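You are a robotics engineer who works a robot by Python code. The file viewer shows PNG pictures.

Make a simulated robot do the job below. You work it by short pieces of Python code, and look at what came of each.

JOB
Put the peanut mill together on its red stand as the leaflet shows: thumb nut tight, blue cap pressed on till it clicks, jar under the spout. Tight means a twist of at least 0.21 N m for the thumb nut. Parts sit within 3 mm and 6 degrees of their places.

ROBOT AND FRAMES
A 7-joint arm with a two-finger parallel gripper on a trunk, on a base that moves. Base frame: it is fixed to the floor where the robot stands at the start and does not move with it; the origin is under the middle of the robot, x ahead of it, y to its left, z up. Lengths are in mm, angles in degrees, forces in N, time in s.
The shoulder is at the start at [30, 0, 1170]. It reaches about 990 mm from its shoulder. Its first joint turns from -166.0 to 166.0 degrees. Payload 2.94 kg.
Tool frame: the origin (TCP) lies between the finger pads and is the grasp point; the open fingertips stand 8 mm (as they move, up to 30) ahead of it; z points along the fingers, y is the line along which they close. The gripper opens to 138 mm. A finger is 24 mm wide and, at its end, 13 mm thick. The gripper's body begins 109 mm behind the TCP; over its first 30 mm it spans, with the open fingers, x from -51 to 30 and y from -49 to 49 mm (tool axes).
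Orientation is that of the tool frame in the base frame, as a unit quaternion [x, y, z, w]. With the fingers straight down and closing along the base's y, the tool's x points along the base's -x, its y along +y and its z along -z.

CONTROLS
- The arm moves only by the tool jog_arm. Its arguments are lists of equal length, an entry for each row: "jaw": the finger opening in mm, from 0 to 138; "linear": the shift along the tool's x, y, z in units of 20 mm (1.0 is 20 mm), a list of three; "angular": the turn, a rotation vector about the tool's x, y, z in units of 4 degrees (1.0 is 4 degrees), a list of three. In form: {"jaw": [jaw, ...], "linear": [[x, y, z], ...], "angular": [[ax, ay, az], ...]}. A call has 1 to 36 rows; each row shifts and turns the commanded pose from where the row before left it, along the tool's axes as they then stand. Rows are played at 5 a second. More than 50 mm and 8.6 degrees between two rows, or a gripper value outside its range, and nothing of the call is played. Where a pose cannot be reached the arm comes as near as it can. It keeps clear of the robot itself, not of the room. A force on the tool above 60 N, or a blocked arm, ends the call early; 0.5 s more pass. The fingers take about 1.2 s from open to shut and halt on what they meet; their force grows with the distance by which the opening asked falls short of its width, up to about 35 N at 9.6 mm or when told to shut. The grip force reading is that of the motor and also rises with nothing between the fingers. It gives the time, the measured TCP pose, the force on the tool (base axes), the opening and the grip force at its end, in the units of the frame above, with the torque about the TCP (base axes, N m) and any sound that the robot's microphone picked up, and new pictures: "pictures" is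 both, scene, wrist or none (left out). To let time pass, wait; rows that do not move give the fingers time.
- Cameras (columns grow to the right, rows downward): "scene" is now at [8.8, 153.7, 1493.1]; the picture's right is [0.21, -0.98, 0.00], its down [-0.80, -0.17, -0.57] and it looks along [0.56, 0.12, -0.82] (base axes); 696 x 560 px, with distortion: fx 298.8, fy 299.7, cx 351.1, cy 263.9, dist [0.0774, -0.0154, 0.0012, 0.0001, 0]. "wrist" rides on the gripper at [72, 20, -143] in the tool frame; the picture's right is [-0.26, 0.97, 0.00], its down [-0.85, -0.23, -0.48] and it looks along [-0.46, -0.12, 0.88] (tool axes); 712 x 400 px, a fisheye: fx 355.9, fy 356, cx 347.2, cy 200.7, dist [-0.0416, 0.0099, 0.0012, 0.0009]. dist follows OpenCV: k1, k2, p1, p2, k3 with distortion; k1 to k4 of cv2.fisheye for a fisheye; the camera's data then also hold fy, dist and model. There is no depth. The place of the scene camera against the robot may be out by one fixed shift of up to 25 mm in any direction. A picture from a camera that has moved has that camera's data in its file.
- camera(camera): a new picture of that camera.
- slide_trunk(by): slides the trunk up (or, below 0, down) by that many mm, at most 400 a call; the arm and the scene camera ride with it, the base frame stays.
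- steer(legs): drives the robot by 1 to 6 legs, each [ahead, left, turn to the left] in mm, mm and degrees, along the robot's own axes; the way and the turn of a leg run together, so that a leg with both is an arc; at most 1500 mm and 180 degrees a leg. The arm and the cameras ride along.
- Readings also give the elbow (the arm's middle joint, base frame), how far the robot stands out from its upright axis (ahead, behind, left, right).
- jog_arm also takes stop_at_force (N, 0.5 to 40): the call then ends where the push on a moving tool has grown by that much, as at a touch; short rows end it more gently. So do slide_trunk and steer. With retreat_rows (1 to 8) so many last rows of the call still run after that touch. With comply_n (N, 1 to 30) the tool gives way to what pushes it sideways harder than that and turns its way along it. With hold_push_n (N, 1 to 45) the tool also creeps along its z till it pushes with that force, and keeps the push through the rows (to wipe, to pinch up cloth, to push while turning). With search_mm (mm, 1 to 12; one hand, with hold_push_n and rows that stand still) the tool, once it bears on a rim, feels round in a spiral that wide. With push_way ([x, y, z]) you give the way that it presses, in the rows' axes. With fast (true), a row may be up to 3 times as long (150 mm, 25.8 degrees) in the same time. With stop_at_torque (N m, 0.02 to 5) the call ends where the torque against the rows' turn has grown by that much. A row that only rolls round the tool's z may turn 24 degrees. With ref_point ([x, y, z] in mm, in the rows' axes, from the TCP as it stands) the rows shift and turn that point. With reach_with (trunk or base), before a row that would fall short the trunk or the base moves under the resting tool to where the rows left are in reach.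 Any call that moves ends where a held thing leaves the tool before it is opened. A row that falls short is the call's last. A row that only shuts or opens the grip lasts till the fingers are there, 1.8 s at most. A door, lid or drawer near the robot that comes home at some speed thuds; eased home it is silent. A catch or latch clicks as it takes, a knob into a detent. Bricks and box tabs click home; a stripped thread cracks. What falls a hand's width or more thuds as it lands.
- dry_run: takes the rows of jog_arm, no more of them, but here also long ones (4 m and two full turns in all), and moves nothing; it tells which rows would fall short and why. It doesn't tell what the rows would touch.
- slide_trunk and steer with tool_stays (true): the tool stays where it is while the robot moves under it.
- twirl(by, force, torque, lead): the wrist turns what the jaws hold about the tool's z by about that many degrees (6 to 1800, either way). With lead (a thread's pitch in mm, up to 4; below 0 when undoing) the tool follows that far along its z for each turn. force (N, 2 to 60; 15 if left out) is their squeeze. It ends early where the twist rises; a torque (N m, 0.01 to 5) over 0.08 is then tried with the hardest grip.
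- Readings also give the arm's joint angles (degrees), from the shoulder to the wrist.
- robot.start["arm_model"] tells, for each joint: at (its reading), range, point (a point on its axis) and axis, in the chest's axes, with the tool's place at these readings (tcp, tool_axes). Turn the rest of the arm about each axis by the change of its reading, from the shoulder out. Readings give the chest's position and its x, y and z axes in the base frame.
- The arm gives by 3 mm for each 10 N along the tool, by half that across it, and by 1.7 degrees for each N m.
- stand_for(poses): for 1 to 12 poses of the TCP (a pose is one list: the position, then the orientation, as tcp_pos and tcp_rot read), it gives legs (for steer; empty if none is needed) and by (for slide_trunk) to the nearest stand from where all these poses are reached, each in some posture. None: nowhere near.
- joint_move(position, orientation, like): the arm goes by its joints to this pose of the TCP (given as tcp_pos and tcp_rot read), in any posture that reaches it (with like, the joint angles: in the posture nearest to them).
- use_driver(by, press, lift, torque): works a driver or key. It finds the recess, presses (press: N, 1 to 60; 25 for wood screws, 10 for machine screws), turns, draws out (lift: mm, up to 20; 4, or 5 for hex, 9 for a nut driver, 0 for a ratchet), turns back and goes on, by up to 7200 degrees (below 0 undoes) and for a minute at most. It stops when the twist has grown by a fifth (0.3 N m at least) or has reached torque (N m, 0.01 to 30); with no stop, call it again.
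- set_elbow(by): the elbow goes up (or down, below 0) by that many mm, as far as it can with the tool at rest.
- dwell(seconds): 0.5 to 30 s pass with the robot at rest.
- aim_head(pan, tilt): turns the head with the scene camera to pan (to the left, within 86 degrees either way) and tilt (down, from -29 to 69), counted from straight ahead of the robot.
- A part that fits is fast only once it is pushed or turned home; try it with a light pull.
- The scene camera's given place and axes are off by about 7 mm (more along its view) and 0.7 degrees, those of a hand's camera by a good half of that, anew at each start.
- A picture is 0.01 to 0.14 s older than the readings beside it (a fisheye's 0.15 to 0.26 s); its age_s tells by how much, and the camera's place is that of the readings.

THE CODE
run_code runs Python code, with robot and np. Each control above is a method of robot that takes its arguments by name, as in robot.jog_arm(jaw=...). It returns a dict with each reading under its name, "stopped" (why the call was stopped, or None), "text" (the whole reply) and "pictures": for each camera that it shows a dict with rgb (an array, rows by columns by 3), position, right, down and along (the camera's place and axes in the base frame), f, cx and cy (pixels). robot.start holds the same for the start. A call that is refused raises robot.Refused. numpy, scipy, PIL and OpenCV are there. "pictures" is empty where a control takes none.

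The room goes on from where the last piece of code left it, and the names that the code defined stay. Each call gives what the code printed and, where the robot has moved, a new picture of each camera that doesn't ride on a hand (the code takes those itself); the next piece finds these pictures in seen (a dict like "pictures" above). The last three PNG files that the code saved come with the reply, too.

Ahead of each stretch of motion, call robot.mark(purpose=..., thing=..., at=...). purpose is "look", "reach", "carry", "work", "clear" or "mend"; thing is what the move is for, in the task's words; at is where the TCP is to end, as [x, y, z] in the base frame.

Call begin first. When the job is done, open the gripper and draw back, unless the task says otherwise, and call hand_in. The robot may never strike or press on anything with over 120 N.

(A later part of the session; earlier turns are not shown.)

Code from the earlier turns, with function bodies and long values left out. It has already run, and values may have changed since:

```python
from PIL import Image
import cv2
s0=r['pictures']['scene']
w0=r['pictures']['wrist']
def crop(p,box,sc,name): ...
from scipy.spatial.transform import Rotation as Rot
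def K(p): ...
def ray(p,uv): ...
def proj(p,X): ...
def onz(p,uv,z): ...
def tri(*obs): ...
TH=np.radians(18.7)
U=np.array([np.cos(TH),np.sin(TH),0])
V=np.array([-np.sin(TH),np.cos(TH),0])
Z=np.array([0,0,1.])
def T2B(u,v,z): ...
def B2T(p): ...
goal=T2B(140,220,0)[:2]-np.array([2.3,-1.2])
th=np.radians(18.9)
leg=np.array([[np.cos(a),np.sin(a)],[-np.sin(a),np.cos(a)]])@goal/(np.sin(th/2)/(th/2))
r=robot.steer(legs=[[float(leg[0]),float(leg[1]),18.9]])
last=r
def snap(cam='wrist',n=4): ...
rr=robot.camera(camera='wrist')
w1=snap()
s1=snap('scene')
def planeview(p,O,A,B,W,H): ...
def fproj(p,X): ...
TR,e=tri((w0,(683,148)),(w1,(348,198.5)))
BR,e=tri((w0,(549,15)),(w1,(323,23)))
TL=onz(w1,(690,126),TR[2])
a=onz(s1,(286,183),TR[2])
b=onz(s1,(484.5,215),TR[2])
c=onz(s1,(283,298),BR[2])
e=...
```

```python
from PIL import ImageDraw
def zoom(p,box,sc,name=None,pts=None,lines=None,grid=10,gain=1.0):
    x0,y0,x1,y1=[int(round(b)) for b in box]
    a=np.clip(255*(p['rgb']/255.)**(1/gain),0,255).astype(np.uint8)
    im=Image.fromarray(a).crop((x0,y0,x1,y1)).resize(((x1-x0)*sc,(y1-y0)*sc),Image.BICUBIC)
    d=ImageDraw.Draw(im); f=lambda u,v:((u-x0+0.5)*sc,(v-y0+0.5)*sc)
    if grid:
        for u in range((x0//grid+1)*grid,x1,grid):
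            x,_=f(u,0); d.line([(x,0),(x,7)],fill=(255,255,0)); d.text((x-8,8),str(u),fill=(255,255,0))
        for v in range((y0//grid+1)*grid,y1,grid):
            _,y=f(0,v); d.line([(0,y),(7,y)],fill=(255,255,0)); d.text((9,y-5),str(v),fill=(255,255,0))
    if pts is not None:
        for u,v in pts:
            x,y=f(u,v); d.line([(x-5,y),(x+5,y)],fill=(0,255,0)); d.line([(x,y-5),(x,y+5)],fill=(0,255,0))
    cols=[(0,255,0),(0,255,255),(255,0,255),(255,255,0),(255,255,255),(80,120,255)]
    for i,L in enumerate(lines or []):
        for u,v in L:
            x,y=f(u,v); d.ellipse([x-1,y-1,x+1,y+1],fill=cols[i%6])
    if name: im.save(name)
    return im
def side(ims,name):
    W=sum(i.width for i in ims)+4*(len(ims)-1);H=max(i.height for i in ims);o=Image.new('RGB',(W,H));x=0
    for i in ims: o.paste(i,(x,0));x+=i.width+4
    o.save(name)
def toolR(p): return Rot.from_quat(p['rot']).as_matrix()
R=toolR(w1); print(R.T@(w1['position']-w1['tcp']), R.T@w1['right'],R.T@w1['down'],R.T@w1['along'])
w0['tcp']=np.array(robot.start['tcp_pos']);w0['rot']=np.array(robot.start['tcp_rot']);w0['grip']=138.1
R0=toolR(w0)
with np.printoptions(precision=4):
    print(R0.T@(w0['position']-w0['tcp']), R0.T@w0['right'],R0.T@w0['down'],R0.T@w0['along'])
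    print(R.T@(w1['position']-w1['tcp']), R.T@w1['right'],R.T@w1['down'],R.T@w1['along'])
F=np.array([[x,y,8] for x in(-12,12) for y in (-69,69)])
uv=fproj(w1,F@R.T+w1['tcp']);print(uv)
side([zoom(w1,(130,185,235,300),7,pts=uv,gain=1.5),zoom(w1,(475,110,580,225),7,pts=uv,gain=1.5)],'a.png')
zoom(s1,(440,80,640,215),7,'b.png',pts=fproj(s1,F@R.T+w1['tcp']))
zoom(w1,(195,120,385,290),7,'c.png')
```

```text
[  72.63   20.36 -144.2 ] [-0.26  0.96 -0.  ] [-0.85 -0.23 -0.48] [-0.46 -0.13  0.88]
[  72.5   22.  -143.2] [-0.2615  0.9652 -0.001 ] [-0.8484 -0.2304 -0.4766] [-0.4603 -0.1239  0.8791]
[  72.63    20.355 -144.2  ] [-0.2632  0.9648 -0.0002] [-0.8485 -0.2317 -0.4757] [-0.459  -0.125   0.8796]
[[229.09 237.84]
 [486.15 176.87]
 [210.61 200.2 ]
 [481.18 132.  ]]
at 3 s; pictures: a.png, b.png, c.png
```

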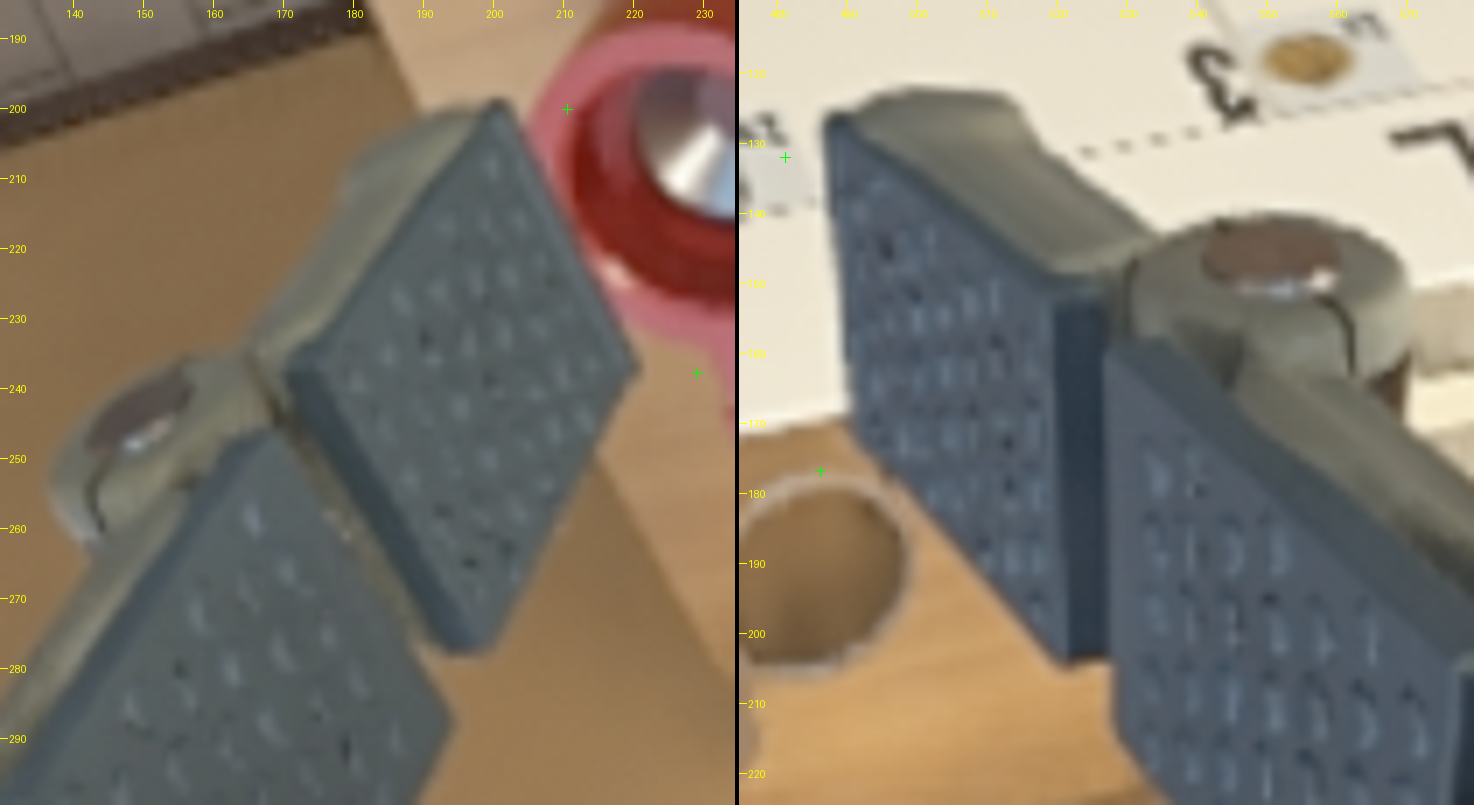

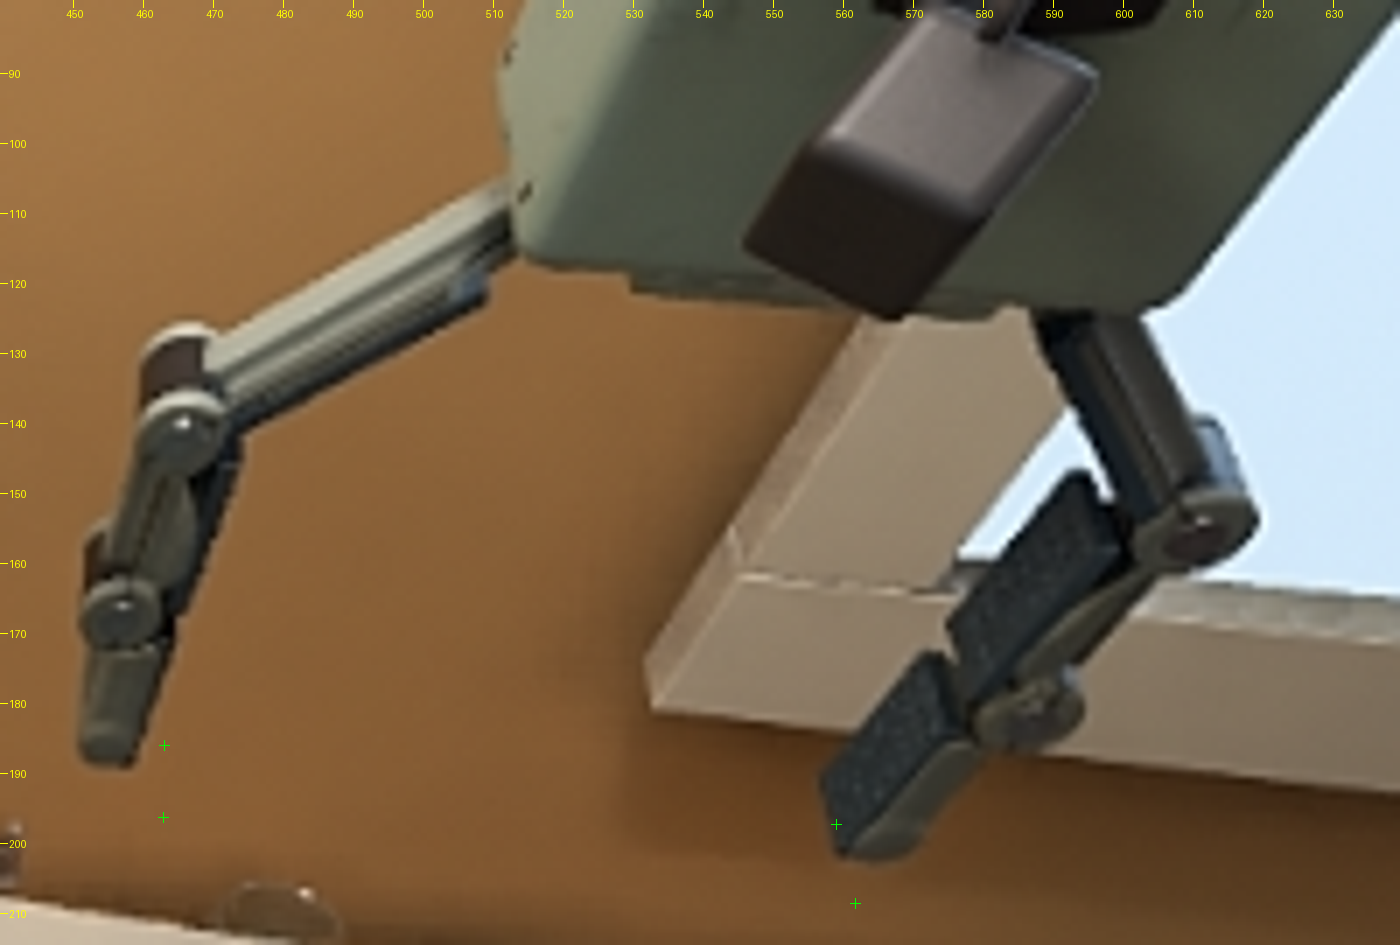

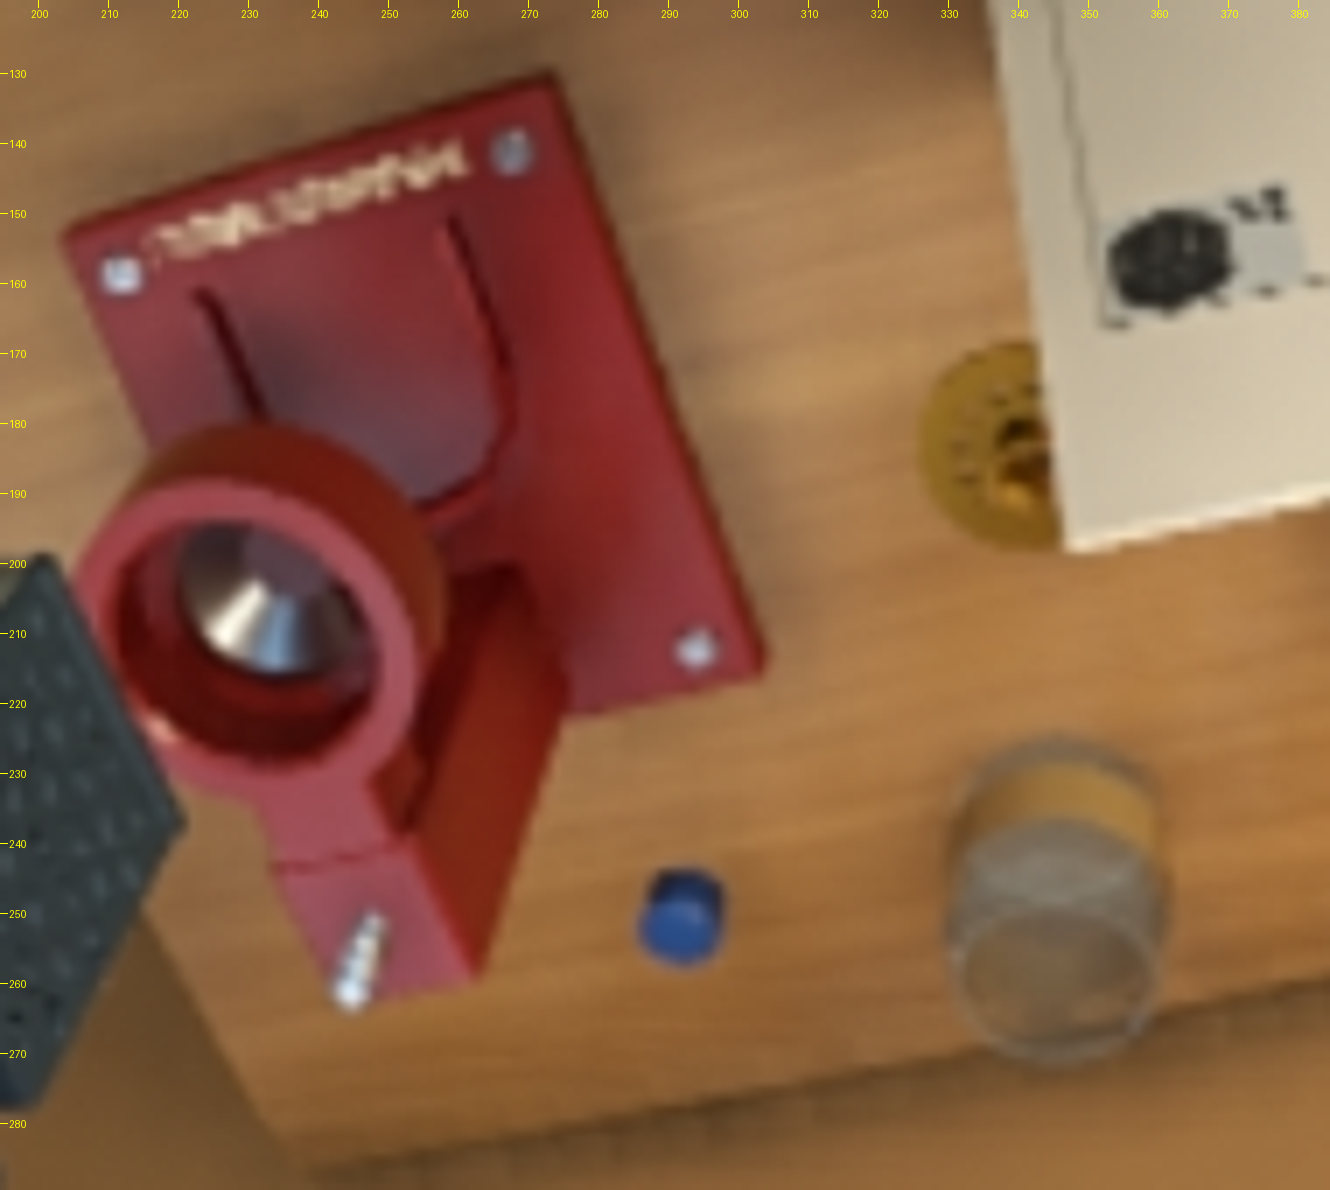

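```python
def onplane(p,uv,P,N):
    o,d=ray(p,uv); return o+d*((P-o)@N)/(d@N)
R=toolR(w1);t=w1['tcp']
for uv in [(513,112),(538,35),(655,62),(605,123)]:
    for xx in (30,40):
        print(uv,xx,R.T@(onplane(s1,np.array(uv)+[3,7],t+R[:,0]*xx,R[:,0])-t))
for uv in [(546,114),(567,125),(596,91),(574,81),(558,100),(579,110)]:
    print(uv,[R.T@(onplane(s1,np.array(uv)+[3,7],t+R[:,1]*yy,R[:,1])-t) for yy in (8,35)])
def RR(psi,tilt=0):
    return (Rot.from_euler('z',np.degrees(TH)+psi,degrees=True)*Rot.from_euler('y',-tilt,degrees=True)*Rot.from_quat([0,1,0,0]))
cmd={'p':np.array(last['tcp_pos']),'R':Rot.from_quat(last['tcp_rot']),'j':138.}
LOG=[]
def plan(wps,step=35,astep=7,blend=True,ease=True):
    # wps: (table xyz, Rot, jaw); smooth path through them
    P=[cmd['p']]+[T2B(*w[0]) for w in wps]; Rs=[cmd['R']]+[w[1] for w in wps]; J=[cmd['j']]+[w[2] for w in wps]
    c=[max(np.linalg.norm(P[i+1]-P[i])/step,np.degrees((Rs[i].inv()*Rs[i+1]).magnitude())/astep,1e-3) for i in range(len(wps))]
    S=np.r_[0,np.cumsum(c)]; n=max(int(np.ceil(S[-1]+(1.7 if ease else 0))),1)
    w=np.ones(n)
    if ease and n>=4: w[0]=w[-1]=0.4; w[1]=w[-2]=0.75
    s=np.cumsum(w)/w.sum()*S[-1]
    def at(x):
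        x=min(max(x,0),S[-1]); i=min(np.searchsorted(S,x,side='right')-1,len(wps)-1); f=(x-S[i])/c[i]
        return P[i]+(P[i+1]-P[i])*f, Rs[i]*Rot.from_rotvec((Rs[i].inv()*Rs[i+1]).as_rotvec()*f), J[i]+(J[i+1]-J[i])*f
    out=[]
    for x in s:
        p,r,j=at(x); h=min(0.9,x,S[-1]-x)
        if blend and h>1e-6: p=np.mean([at(x+d)[0] for d in np.linspace(-h,h,7)],0)
        out.append((p,r,j))
    return out
def rows(poses):
    p,r=cmd['p'],cmd['R']; o=dict(jaw=[],linear=[],angular=[])
    for q,s,j in poses:
        o['jaw'].append(float(j)); o['linear'].append((r.inv().apply(q-p)/20).tolist()); o['angular'].append((np.degrees((r.inv()*s).as_rotvec())/4).tolist()); p,r=q,s
    return o
def psi_of(r):
    m=r.as_matrix(); y=m[:,1]; return np.degrees(np.arctan2(-y@U,y@V))
def rep(r):
    global last; last=r; m=Rot.from_quat(r['tcp_rot'])
    LOG.append((dict(cmd),{k:v for k,v in r.items() if k!='pictures'}))
    print('t',r['clock'],'tcp',B2T(r['tcp_pos']),'cmd',B2T(cmd['p']),'psi %.1f'%psi_of(m),'zax',B2T(m.as_matrix()[:,2])*57.3,'F',B2T(r['force']),'M',B2T(r['moment']),'grip',r['grip_width'],r['grip_force'],'stop',r['stopped'])
    print('   q',r['joint angles'],'elbow',B2T(r['elbow']))
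    skip=('clock','tcp_','force:','moment','grip_','joint angles','elbow','trunk travel','robot x','stands out','chest','head pan')
    for l in r['text'].split('\n'):
        if not l.startswith(skip): print('   >>',l)
def go(wps,step=35,astep=7,blend=True,ease=True,hold=0,**kw):
    ps=plan(wps,step,astep,blend,ease); ps+= [ps[-1]]*hold
    r=robot.jog_arm(**rows(ps),**kw)
    if r['stopped']: cmd.update(p=np.array(r['tcp_pos']),R=Rot.from_quat(r['tcp_rot']),j=ps[-1][2])
    else: cmd.update(p=ps[-1][0],R=ps[-1][1],j=ps[-1][2])
    rep(r); return r
def dry(wps): print(robot.dry_run(**rows([(T2B(*w[0]),w[1],w[2]) for w in wps]))['text'])
dry([((690,145,1120),RR(60),50),((700,158,825),RR(60),50),((660,16,1000),RR(0),50),((750,385,1130),RR(-20),50),((750,385,850),RR(-20),50),((840,280,825),RR(0),50),((750,540,860),RR(0),50),((810,35,825),RR(0),50)])
for n,uv,z in [('hop',(584,165),845),('nut',(427,236),803),('cap',(292,252),808),('disc',(340.5,183),795),('jar',(345,260),850),('barrel',(485,192),840)]: print(n,B2T(onz(w1,uv,z)))
```

```text
(513, 112) 30 [  30.     52.31 -124.35]
(513, 112) 40 [  40.     55.42 -129.65]
(538, 35) 30 [  30.     62.53 -194.71]
(538, 35) 40 [  40.     65.35 -198.07]
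(655, 62) 30 [  30.    -43.44 -178.31]
(655, 62) 40 [  40.    -37.69 -182.12]
(605, 123) 30 [  30.    -41.34 -120.23]
(605, 123) 40 [  40.    -35.65 -125.64]
(546, 114) [array([   3.07,    8.  , -110.77]), array([  70.05,   35.  , -146.18])]
(567, 125) [array([  63.  ,    8.  , -133.21]), array([ 119.66,   35.  , -164.75])]
(596, 91) [array([  73.06,    8.  , -170.81]), array([ 127.99,   35.  , -195.88])]
(574, 81) [array([  22.29,    8.  , -155.62]), array([  85.96,   35.  , -183.3 ])]
(558, 100) [array([  12.22,    8.  , -131.6 ]), array([  77.63,   35.  , -163.42])]
(579, 110) [array([  66.44,    8.  , -150.32]), array([ 122.51,   35.  , -178.91])]
every row is in reach
hop [749.79 579.28 845.  ]
nut [840.05 278.87 803.  ]
cap [807.25  36.27 808.  ]
disc [703.24 156.13 795.  ]
jar [817.09 133.24 850.  ]
barrel [756.23 382.52 840.  ]
at 3 s; pictures: scene
```

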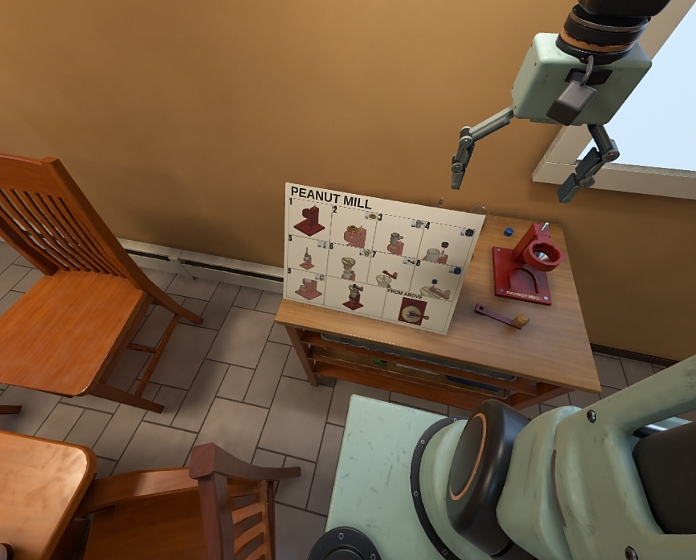

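```python
robot.mark(purpose='reach',thing='grinding disc',at=T2B(703,156,828).tolist())
go([((670,156,1150),RR(35),70),((700,155,1060),RR(50),50)])
w2=snap(); crop(w2,(0,0,712,400),2,'a.png')
```

```text
t 5.1 tcp [ 699.06  156.75 1059.5 ] cmd [ 700.  155. 1060.] psi 50.0 zax [  0.05   0.25 -57.3 ] F [0.13 1.01 0.7 ] M [-0.01  0.   -0.01] grip 50.0 0.1 stop None
   q [20.0, 31.5, 18.0, 87.1, -10.2, 63.1, -49.5] elbow [ 370.54  158.99 1460.  ]
   >> joints allow a turn about the tool's z of: [270.0, -150.0]
at 5 s; pictures: scene, a.png
```

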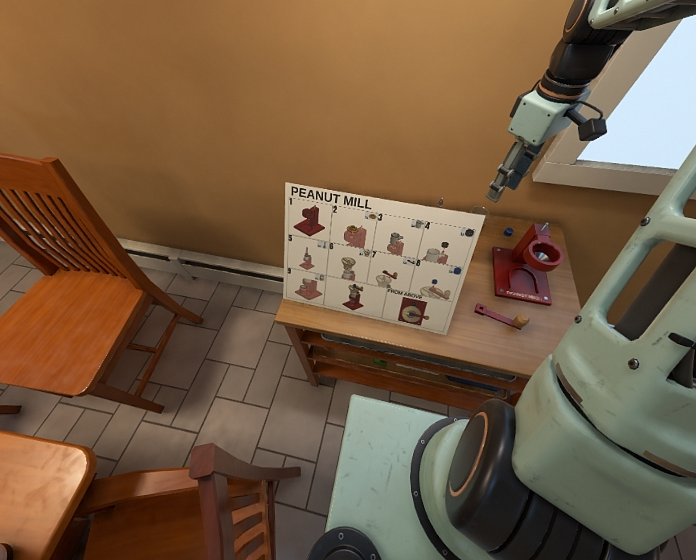

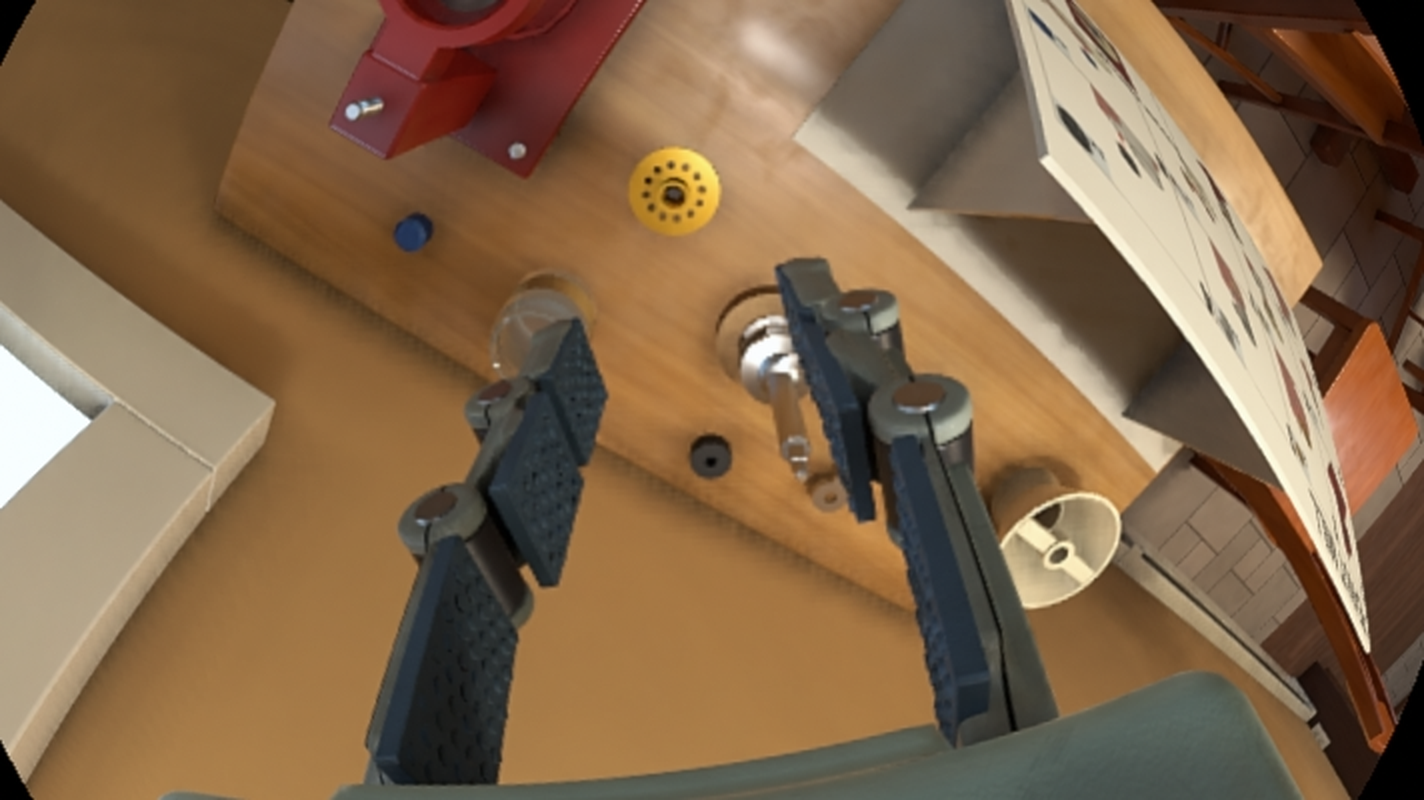

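```python
X,e=tri((w0,(577,151)),(w1,(340.5,183)),(w2,(337,95.2)));print(B2T(X),e)
X,e=tri((w1,(294,212.3)),(w2,(258.3,75)));print('screw',B2T(X),e)
X,e=tri((w1,(244.5,261.5)),(w2,(176,55.5)));print('stud',B2T(X),e)
X,e=tri((w0,(683,148)),(w1,(347,198.3)),(w2,(520.5,80)));print('leaf',B2T(X),e)
go([((701,155,900),RR(50),36)])
w3=snap(); crop(w3,(0,0,712,400),2,'a.png')
```

```text
[707.37 156.36 790.  ] [5.0, 2.0, 5.3]
screw [743.33  59.84 781.8 ] [0.4, 0.4]
stud [727.58   6.79 927.  ] [0.4, 0.4]
leaf [ 603.23  195.52 1049.1 ] [4.8, 1.5, 4.0]
t 7.0 tcp [699.63 156.87 900.4 ] cmd [701. 155. 900.] psi 50.0 zax [  0.    0.  -57.3] F [ 0.7   0.19 -0.4 ] M [ 0.    0.   -0.02] grip 36.6 0.2 stop None
   q [17.3, 45.0, 14.2, 92.7, -14.5, 44.1, -46.3] elbow [ 433.51  148.87 1399.6 ]
   >> joints allow a turn about the tool's z of: [270.0, -160.0]
at 7 s; pictures: scene, a.png
```

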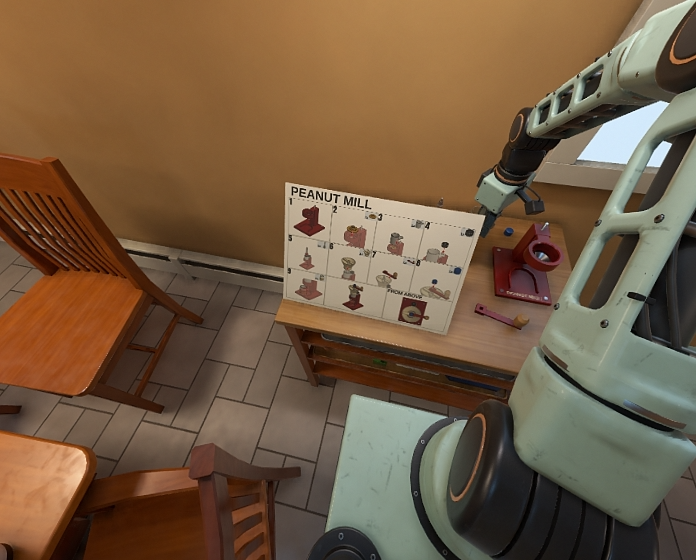

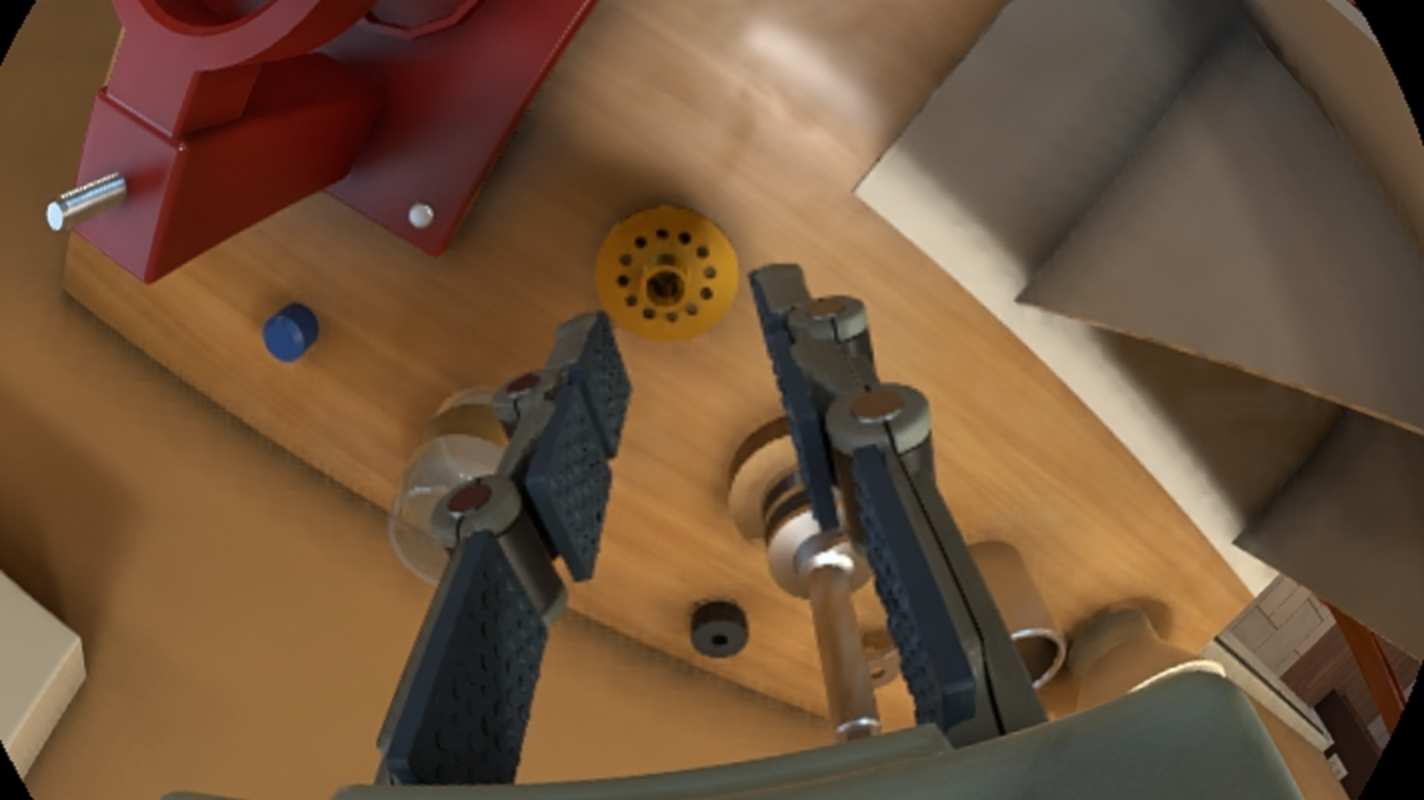

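```python
VW=dict(w0=w0,w1=w1,w2=w2,w3=w3)
OBS={
'scrFL':dict(w1=(294,212.3),w2=(258.3,75),w3=(210.2,107.3)),
'scrNL':dict(w0=(524.5,128.7),w1=(267.6,141.3)),
'scrNR':dict(w0=(474.3,159),w1=(211.7,158.7)),
'stud':dict(w1=(244.5,261.5),w2=(176,55.5),w3=(27,107.7)),
'disc':dict(w0=(577.5,151.3),w2=(337,95.2),w3=(333,137.3)),
'lbase':dict(w0=(583,112.5),w2=(396.5,69),w3=(427.5,95.5)),
'cap':dict(w1=(291.8,252.5),w2=(204.5,117.5),w3=(141.5,169)),
'nut':dict(w0=(632.5,178.5),w2=(355,230.3),w3=(359.5,319)),
'ltopR':dict(w0=(683,148),w1=(347,198.3),w2=(520.5,80)),
'ltopL':dict(w1=(690,126),w2=(683,325)),
'lbotR':dict(w0=(548.5,15),w1=(323,23)),
'tNR':dict(w0=(366,82),w1=(135.5,66.5)),
'tFR':dict(w0=(486,279),w1=(237.5,286.5),w2=(107.5,104),w3=(32,144.5)),
'colFL':dict(w1=(263,259.3),w2=(192.5,79),w3=(73.5,141)),
'colNL':dict(w1=(253.5,239),w2=(211,40.5),w3=(90.5,73.5)),
'gus1':dict(w2=(454,103.5),w3=(507.5,149.5)),
'gus2':dict(w2=(561,207),w3=(616.5,271)),
'crank':dict(w0=(534.3,82),w1=(286,93.5)),
'win':dict(w1=(292,328),w2=(137,201),w3=(40,318.5)),
'lug':dict(w0=(657,152),w1=(471,217),w2=(414,246.5)),
}
def patches(items,name,h=9,sc=9,cols=9):
    n=len(items);S=(2*h+1)*sc;o=Image.new('RGB',(cols*(S+2),((n-1)//cols+1)*(S+2)))
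    for i,(lab,p,uv) in enumerate(items):
        M=np.array([[1/sc,0,uv[0]-(S-1)/2/sc],[0,1/sc,uv[1]-(S-1)/2/sc]])
        a=cv2.warpAffine(p['rgb'],M,(S,S),flags=cv2.INTER_CUBIC|cv2.WARP_INVERSE_MAP).astype(float)
        a=np.clip((a-a.min())/(a.max()-a.min()+1)*255,0,255).astype(np.uint8)
        im=Image.fromarray(a);d=ImageDraw.Draw(im);c=(S-1)/2
        d.ellipse([c-1.5,c-1.5,c+1.5,c+1.5],fill=(0,255,0));d.text((2,2),lab,fill=(0,255,255))
        o.paste(im,((i%cols)*(S+2),(i//cols)*(S+2)))
    o.save(name)
patches([(k+' '+v,VW[v],uv) for k in OBS for v,uv in OBS[k].items()],'a.png')
for k,p in VW.items():
    R=toolR(p)
    with np.printoptions(precision=4): print(k,R.T@(p['position']-p['tcp']), R.T@p['right'],R.T@p['along'])
```

```text
w0 [  72.5   22.  -143.2] [-0.2615  0.9652 -0.001 ] [-0.4603 -0.1239  0.8791]
w1 [  72.63    20.355 -144.2  ] [-0.2632  0.9648 -0.0002] [-0.459  -0.125   0.8796]
w2 [  71.4812   20.8977 -142.6352] [-0.2622  0.965   0.0012] [-0.457  -0.1253  0.8805]
w3 [  72.8001   18.1424 -143.1   ] [-0.2608  0.9654  0.0006] [-0.4573 -0.1242  0.8806]
at 7 s; pictures: a.png
```

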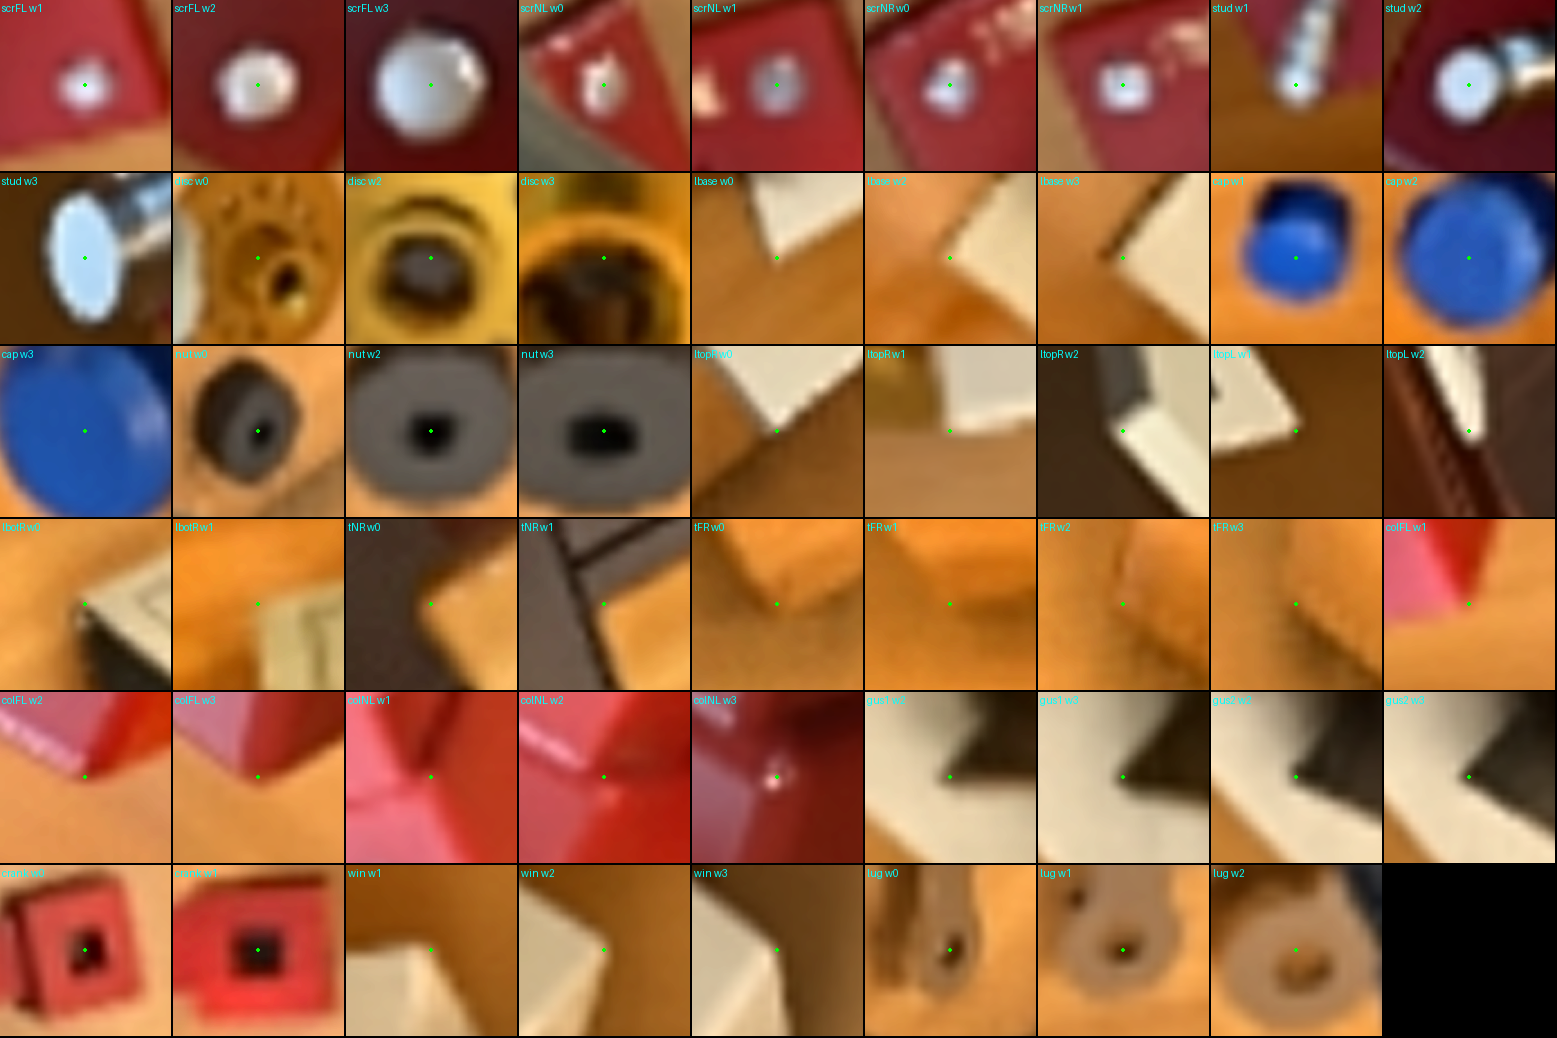

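```python
from scipy.optimize import least_squares
OBS['scrFL']['w3']=(210.1,107.2);OBS['stud']['w2']=(175.8,55.5);OBS['nut']=dict(w0=(632.8,178.8),w2=(355.1,230.6),w3=(359.3,319.6))
OBS['lug']=dict(w0=(657.1,151.8),w1=(471,216.7),w2=(414.6,248.3));OBS['cap']=dict(w1=(291.8,252.5),w2=(203.8,117.8),w3=(141.7,169.3))
OBS['win']=dict(w1=(291.3,327.5),w2=(137.4,200.2),w3=(39.8,317.8));OBS['colNL']=dict(w1=(252.5,239.5),w2=(211.2,42),w3=(90.2,74.2));OBS['colFL']=dict(w1=(262.6,259.3),w2=(192.3,78.8),w3=(72.5,141))
OBS['ltopR']['w2']=(519.3,79.8);OBS['ltopR']['w1']=(346.5,198.5); OBS['tNR']['w0']=(364.8,82)
del OBS['tFR']
FING={'w1':[(201.5,198.5),(221,237),(486.5,126),(490,171)],'w2':[(289.5,159),(303.5,199),(387.5,133),None],'w3':[(302,154.5),(315.5,195),(374.5,135.5),None]}
patches([('f '+v,VW[v],uv) for v in FING for uv in FING[v] if uv],'a.png')
C0=np.array([72.2,20.3,-143.2]); m=np.array([[-0.2619,0.9651,0.0],[-0.8492,-0.2305,-0.4750],[-0.4584,-0.1246,0.8800]]).T; RC0=Rot.from_matrix(m)
CAL=np.zeros(9); DP={}
def cam(p,cal=None,dp=None):
    cal=CAL if cal is None else cal
    if isinstance(p,str):
        dp=DP.get(p,np.zeros(6)) if dp is None else dp; p=VW[p]
    dp=np.zeros(6) if dp is None else dp
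    Rt=Rot.from_rotvec(np.radians(dp[3:]))*Rot.from_quat(p['rot']); t=p['tcp']+dp[:3]
    M=(Rt*RC0*Rot.from_rotvec(np.radians(cal[3:6]))).as_matrix()
    q=dict(p); q.update(position=t+Rt.apply(C0+cal[:3]),right=M[:,0],down=M[:,1],along=M[:,2],f=355.9*(1+cal[6]/100),fy=356*(1+cal[6]/100),cx=347.2+cal[7],cy=200.7+cal[8],Rt=Rt,t=t)
    return q
SIGP={'w0':[2,2,1,.15,.15,.3]}; ZK={}
def ba(usef=True,verbose=True):
    global CAL,PT
    vs=[v for v in VW if any(v in o for o in OBS.values())]; ks=[k for k in OBS if len(OBS[k])>1]
    P0=np.array([tri(*[(cam(v),uv) for v,uv in OBS[k].items()])[0] for k in ks]); fs=list(FING)
    x0=np.r_[CAL,np.zeros(6*len(vs)),P0.ravel(),np.ravel([[VW[v]['grip']/2,25] for v in fs])]
    idx={v:[i for i,k in enumerate(ks) if v in OBS[k]] for v in vs}; ob={v:np.array([OBS[ks[i]][v] for i in idx[v]]) for v in vs}
    def un(x): a=9+6*len(vs);b=a+3*len(ks); return x[:9],x[9:a].reshape(-1,6),x[a:b].reshape(-1,3),x[b:].reshape(-1,2)
    def res(x,show=False):
        cal,dp,P,F=un(x); r=[cal/np.array([3,3,3,.4,.4,.4,.3,1,1])]
        for v,d in zip(vs,dp):
            r.append(d/np.array(SIGP.get(v,[.5,.5,.5,.1,.1,.1]))); e=fproj(cam(v,cal,d),P[idx[v]])-ob[v]; r.append(e.ravel()/0.4)
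            if show: print(v,'dp',d,'rms %.2f'%np.sqrt((e**2).mean()),[(ks[i],ee.round(1).tolist()) for i,ee in zip(idx[v],e) if np.abs(ee).max()>0.9])
        for k,z in ZK.items(): r.append([(P[ks.index(k),2]-z[0])/z[1]])
        for v,(h,z) in zip(fs,F):
            c=cam(v,cal,np.zeros(6)); Q=np.array([[12,-h,z],[-12,-h,z],[12,h,z],[-12,h,z]]); ii=[i for i in range(4) if FING[v][i]]
            e=fproj(c,c['Rt'].apply(Q[ii])+c['t'])-np.array([FING[v][i] for i in ii]); r.append(e.ravel()/(1.0 if usef else 100))
            if show: print('fing',v,VW[v]['grip'],round(2*h,1),round(z,1),e.ravel())
        return np.concatenate(r)
    s=least_squares(res,x0,loss='soft_l1',f_scale=2); cal,dp,P,F=un(s.x); CAL=cal
    for v,d in zip(vs,dp): DP[v]=d
    PT={k:p for k,p in zip(ks,P)}; sd=np.sqrt(np.diag(np.linalg.pinv(s.jac.T@s.jac)))
    print('cal',cal,'sd',sd[:9])
    if verbose:
        res(s.x,True); print({k:B2T(p).round(1).tolist() for k,p in PT.items()})
ba(False);ba(True)
```

```text
cal [-3.49  2.37 -0.04 -0.2   0.16  0.18  0.04  0.7  -0.42] sd [1.58 1.38 3.   0.18 0.21 0.23 0.25 0.98 0.93]
w0 dp [ 0.41 -1.78 -0.19  0.07  0.04  0.  ] rms 0.18 []
w1 dp [ 0.06  0.11 -0.38 -0.12 -0.06  0.12] rms 0.21 []
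w2 dp [-0.09 -0.23  0.72  0.03  0.08 -0.1 ] rms 0.21 []
w3 dp [-0.    0.23 -0.18  0.01  0.01 -0.02] rms 0.14 []
fing w1 138.1 142.3 4.9 [-4.11 -0.1  -4.3  -0.3  -4.21 -0.74 -2.47  0.74]
fing w2 50.0 50.6 25.4 [-3.73 -0.37 -3.04 -0.77 -5.78  0.43]
fing w3 36.6 37.1 26.7 [-3.71 -0.21 -3.11 -0.86 -5.99  0.32]
{'scrFL': [740.1, 67.7, 799.9], 'scrNL': [607.7, 66.9, 797.0], 'scrNR': [608.2, -37.4, 796.1], 'stud': [724.4, 16.0, 939.5], 'disc': [713.6, 159.0, 788.8], 'lbase': [646.5, 197.0, 789.3], 'cap': [823.7, 32.9, 796.4], 'nut': [848.0, 278.9, 804.9], 'ltopR': [607.4, 196.4, 1050.1], 'ltopL': [616.4, 616.2, 1049.3], 'lbotR': [456.3, 200.9, 792.0], 'tNR': [407.5, -124.3, 779.1], 'colFL': [742.9, 31.9, 916.5], 'colNL': [706.8, 31.7, 916.3], 'gus1': [638.1, 281.1, 786.7], 'gus2': [643.6, 531.5, 790.0], 'crank': [543.5, 118.8, 795.8], 'win': [863.9, 35.4, 946.6], 'lug': [824.8, 364.9, 807.1]}
cal [-2.19  0.25 -0.07 -0.31  0.17  0.22  0.04  0.51 -0.49] sd [0.88 0.63 3.   0.17 0.19 0.15 0.25 0.94 0.94]
w0 dp [ 1.14 -2.3  -0.35  0.08  0.04 -0.01] rms 0.24 []
w1 dp [ 0.31  0.4  -0.21 -0.08 -0.08  0.12] rms 0.21 []
w2 dp [-0.31 -0.52  0.78  0.01  0.05 -0.09] rms 0.19 []
w3 dp [-0.06  0.22 -0.33  0.    0.01 -0.02] rms 0.14 []
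fing w1 138.1 142.4 5.6 [ 0.33 -0.11  0.   -0.42 -0.4  -0.28  1.03  0.73]
fing w2 50.0 51.9 25.8 [-0.48  0.1   0.05 -0.48 -0.2   0.44]
fing w3 36.6 38.5 27.1 [-0.49  0.29 -0.05 -0.54 -0.39  0.31]
{'scrFL': [741.3, 65.8, 799.3], 'scrNL': [608.6, 65.0, 795.8], 'scrNR': [609.2, -39.7, 794.8], 'stud': [725.3, 13.7, 939.2], 'disc': [714.9, 157.3, 788.0], 'lbase': [647.6, 195.5, 788.4], 'cap': [825.0, 30.9, 795.9], 'nut': [849.3, 277.3, 804.9], 'ltopR': [607.9, 194.5, 1049.5], 'ltopL': [616.9, 616.1, 1049.4], 'lbotR': [456.7, 199.3, 790.6], 'tNR': [407.8, -126.9, 777.0], 'colFL': [743.8, 29.7, 916.2], 'colNL': [707.7, 29.5, 915.9], 'gus1': [639.1, 279.4, 786.7], 'gus2': [644.7, 529.8, 790.7], 'crank': [544.3, 117.0, 794.6], 'win': [865.1, 33.2, 946.5], 'lug': [826.5, 363.8, 806.5]}
at 7 s; pictures: a.png
```

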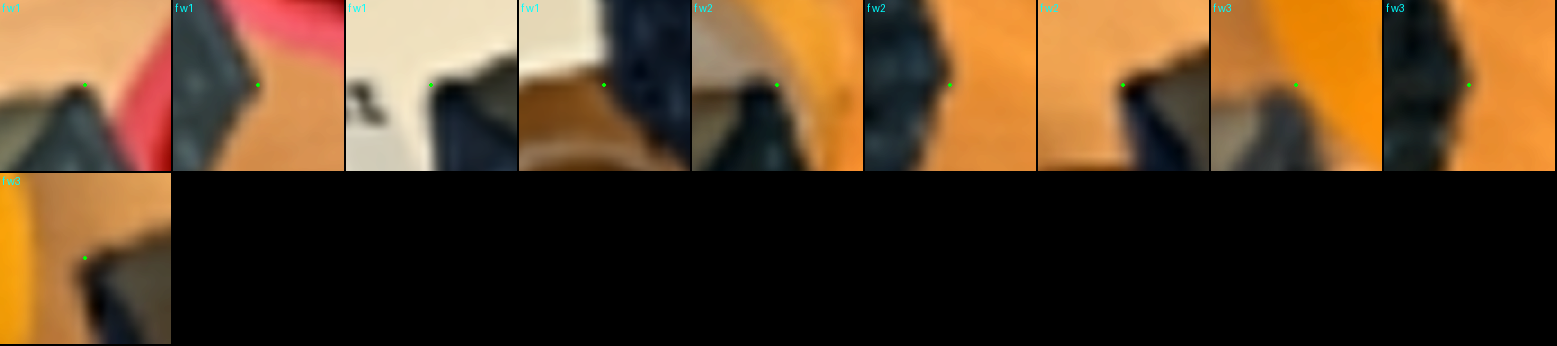

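```python
from scipy.ndimage import map_coordinates, gaussian_filter1d
def circ(c,r,n=60,a0=0,a1=360):
    a=np.radians(np.linspace(a0,a1,n,endpoint=False)); return T2B(*c)+r*(np.outer(np.cos(a),U)+np.outer(np.sin(a),V))
def edges(p,uv,nrm,w=2.5,thr=3):
    s=np.arange(-w-1,w+1.01,0.1); out=[]; im=p['rgb'].astype(float)
    for a,n in zip(uv,nrm):
        q=a+np.outer(s,n)
        if q.min()<1 or q[:,0].max()>im.shape[1]-2 or q[:,1].max()>im.shape[0]-2: continue
        pr=np.stack([map_coordinates(im[...,k],[q[:,1],q[:,0]],order=1) for k in range(3)],1)
        g=np.linalg.norm(gaussian_filter1d(pr,6,axis=0,order=1,mode='nearest'),axis=1)*10; g2=g[10:-10]; i=np.argmax(g2)
        if 0<i<len(g2)-1 and g2[i]>thr: out.append(q[i+10])
    return np.array(out).reshape(-1,2)
def cedges(p,c,r,w=2.5,arcs=((0,360),),n=72,thr=3):
    o=[]
    for a0,a1 in arcs:
        k=max(int(n*(a1-a0)/360),3); uv=fproj(p,circ(c,r,k,a0,a1)); t=fproj(p,circ(c,r,k,a0+.5,a1+.5))-uv; t/=np.linalg.norm(t,axis=1)[:,None]
        o.append(edges(p,uv,np.stack([t[:,1],-t[:,0]],1),w,thr))
    return np.concatenate(o)
def rays(p,uv):
    d=np.array([ray(p,q)[1] for q in uv]); return B2T(p['position']),B2T(d)
def fitc(views,c,r,fixz=False,fixr=False,w=2.5,arcs=None,thr=3,it=3):
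    x=np.r_[c,r].astype(float); free=[0,1]+([] if fixz else [2])+([] if fixr else [3]); cs=[cam(v) for v in views]
    for k in range(it):
        E=[cedges(p,x[:3],x[3],w if k==0 else min(w,1.5),(arcs or {}).get(v,((0,360),)),thr=thr) for p,v in zip(cs,views)]; RY=[rays(p,e) for p,e in zip(cs,E) if len(e)]
        def res(y):
            z=x.copy();z[free]=y;o=[]
            for O,D in RY:
                t=(z[2]-O[2])/D[:,2];Q=O+D*t[:,None];o.append((np.linalg.norm(Q[:,:2]-z[:2],axis=1)-z[3])/t*356)
            return np.concatenate(o)
        s=least_squares(res,x[free],loss='cauchy',f_scale=0.3); x[free]=s.x
    print('   circle',x,'n',[len(e) for e in E],'med px %.2f'%np.median(np.abs(s.fun)))
    return x
def show(v,cs,sc=8,h=45,name=None,ctr=None,gain=1.0,extra=None):
    p=cam(v); m=fproj(p,T2B(*cs[0][:3]))[0] if ctr is None else ctr
    return zoom(p,(m[0]-h,m[1]-h,m[0]+h,m[1]+h),sc,name,lines=[fproj(p,circ(c[:3],c[3],48)) for c in cs]+[fproj(p,e) for e in (extra or [])],gain=gain)
d=fitc(['w2','w3'],(714.9,157.3,788),27)
X,e=tri((cam('w2'),(337,96.9)),(cam('w3'),(332.5,143.6)),(cam('w0'),(580.5,153.8)));print(B2T(X),e)
hb=np.r_[d[:2],802,8]
side([show('w3',[d,hb]),show('w2',[d,hb],12,30)],'a.png')
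```

```text
circle [715.14 157.18 789.1   26.89] n [72, 70] med px 0.11
[715.09 157.34 799.4 ] [0.7, 0.7, 0.4]
at 7 s; pictures: a.png
```

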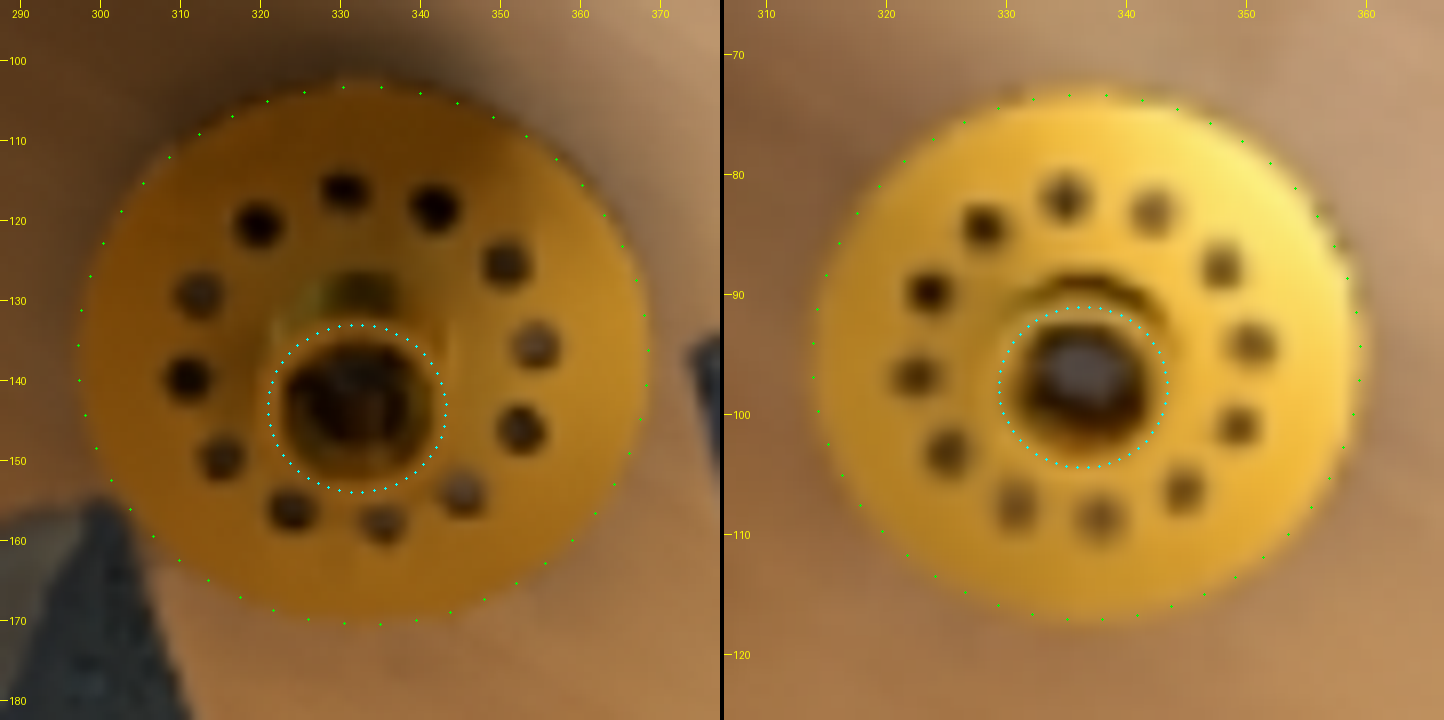

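```python
cmd['p']=cmd['p']+T2B(-1.15,1.8,0)
go([((715.1,157.2,838),RR(50),32)],step=20)
VW['w4']=snap()
d=fitc(['w4'],d[:3],26.9,fixr=True,w=4)
d=fitc(['w2','w3','w4'],d[:3],26.9)
crop(VW['w4'],(0,0,712,400),2,'a.png'); show('w4',[d,np.r_[d[:2],801,8]],7,65,'b.png')
```

```text
t 8.4 tcp [715.25 157.18 839.1 ] cmd [715.1 157.2 838. ] psi 50.0 zax [ -0.14   0.08 -57.3 ] F [ 0.38 -0.44 -0.4 ] M [-0.   -0.01 -0.01] grip 33.5 0.1 stop None
   q [15.6, 53.6, 12.6, 88.1, -15.8, 40.2, -45.5] elbow [ 465.    147.08 1355.9 ]
   >> joints allow a turn about the tool's z of: [270.0, -150.0]
   circle [714.99 157.01 789.9   26.9 ] n [56] med px 0.29
   circle [715.01 157.1  789.73  26.86] n [72, 70, 55] med px 0.12
at 8 s; pictures: scene, a.png, b.png
```

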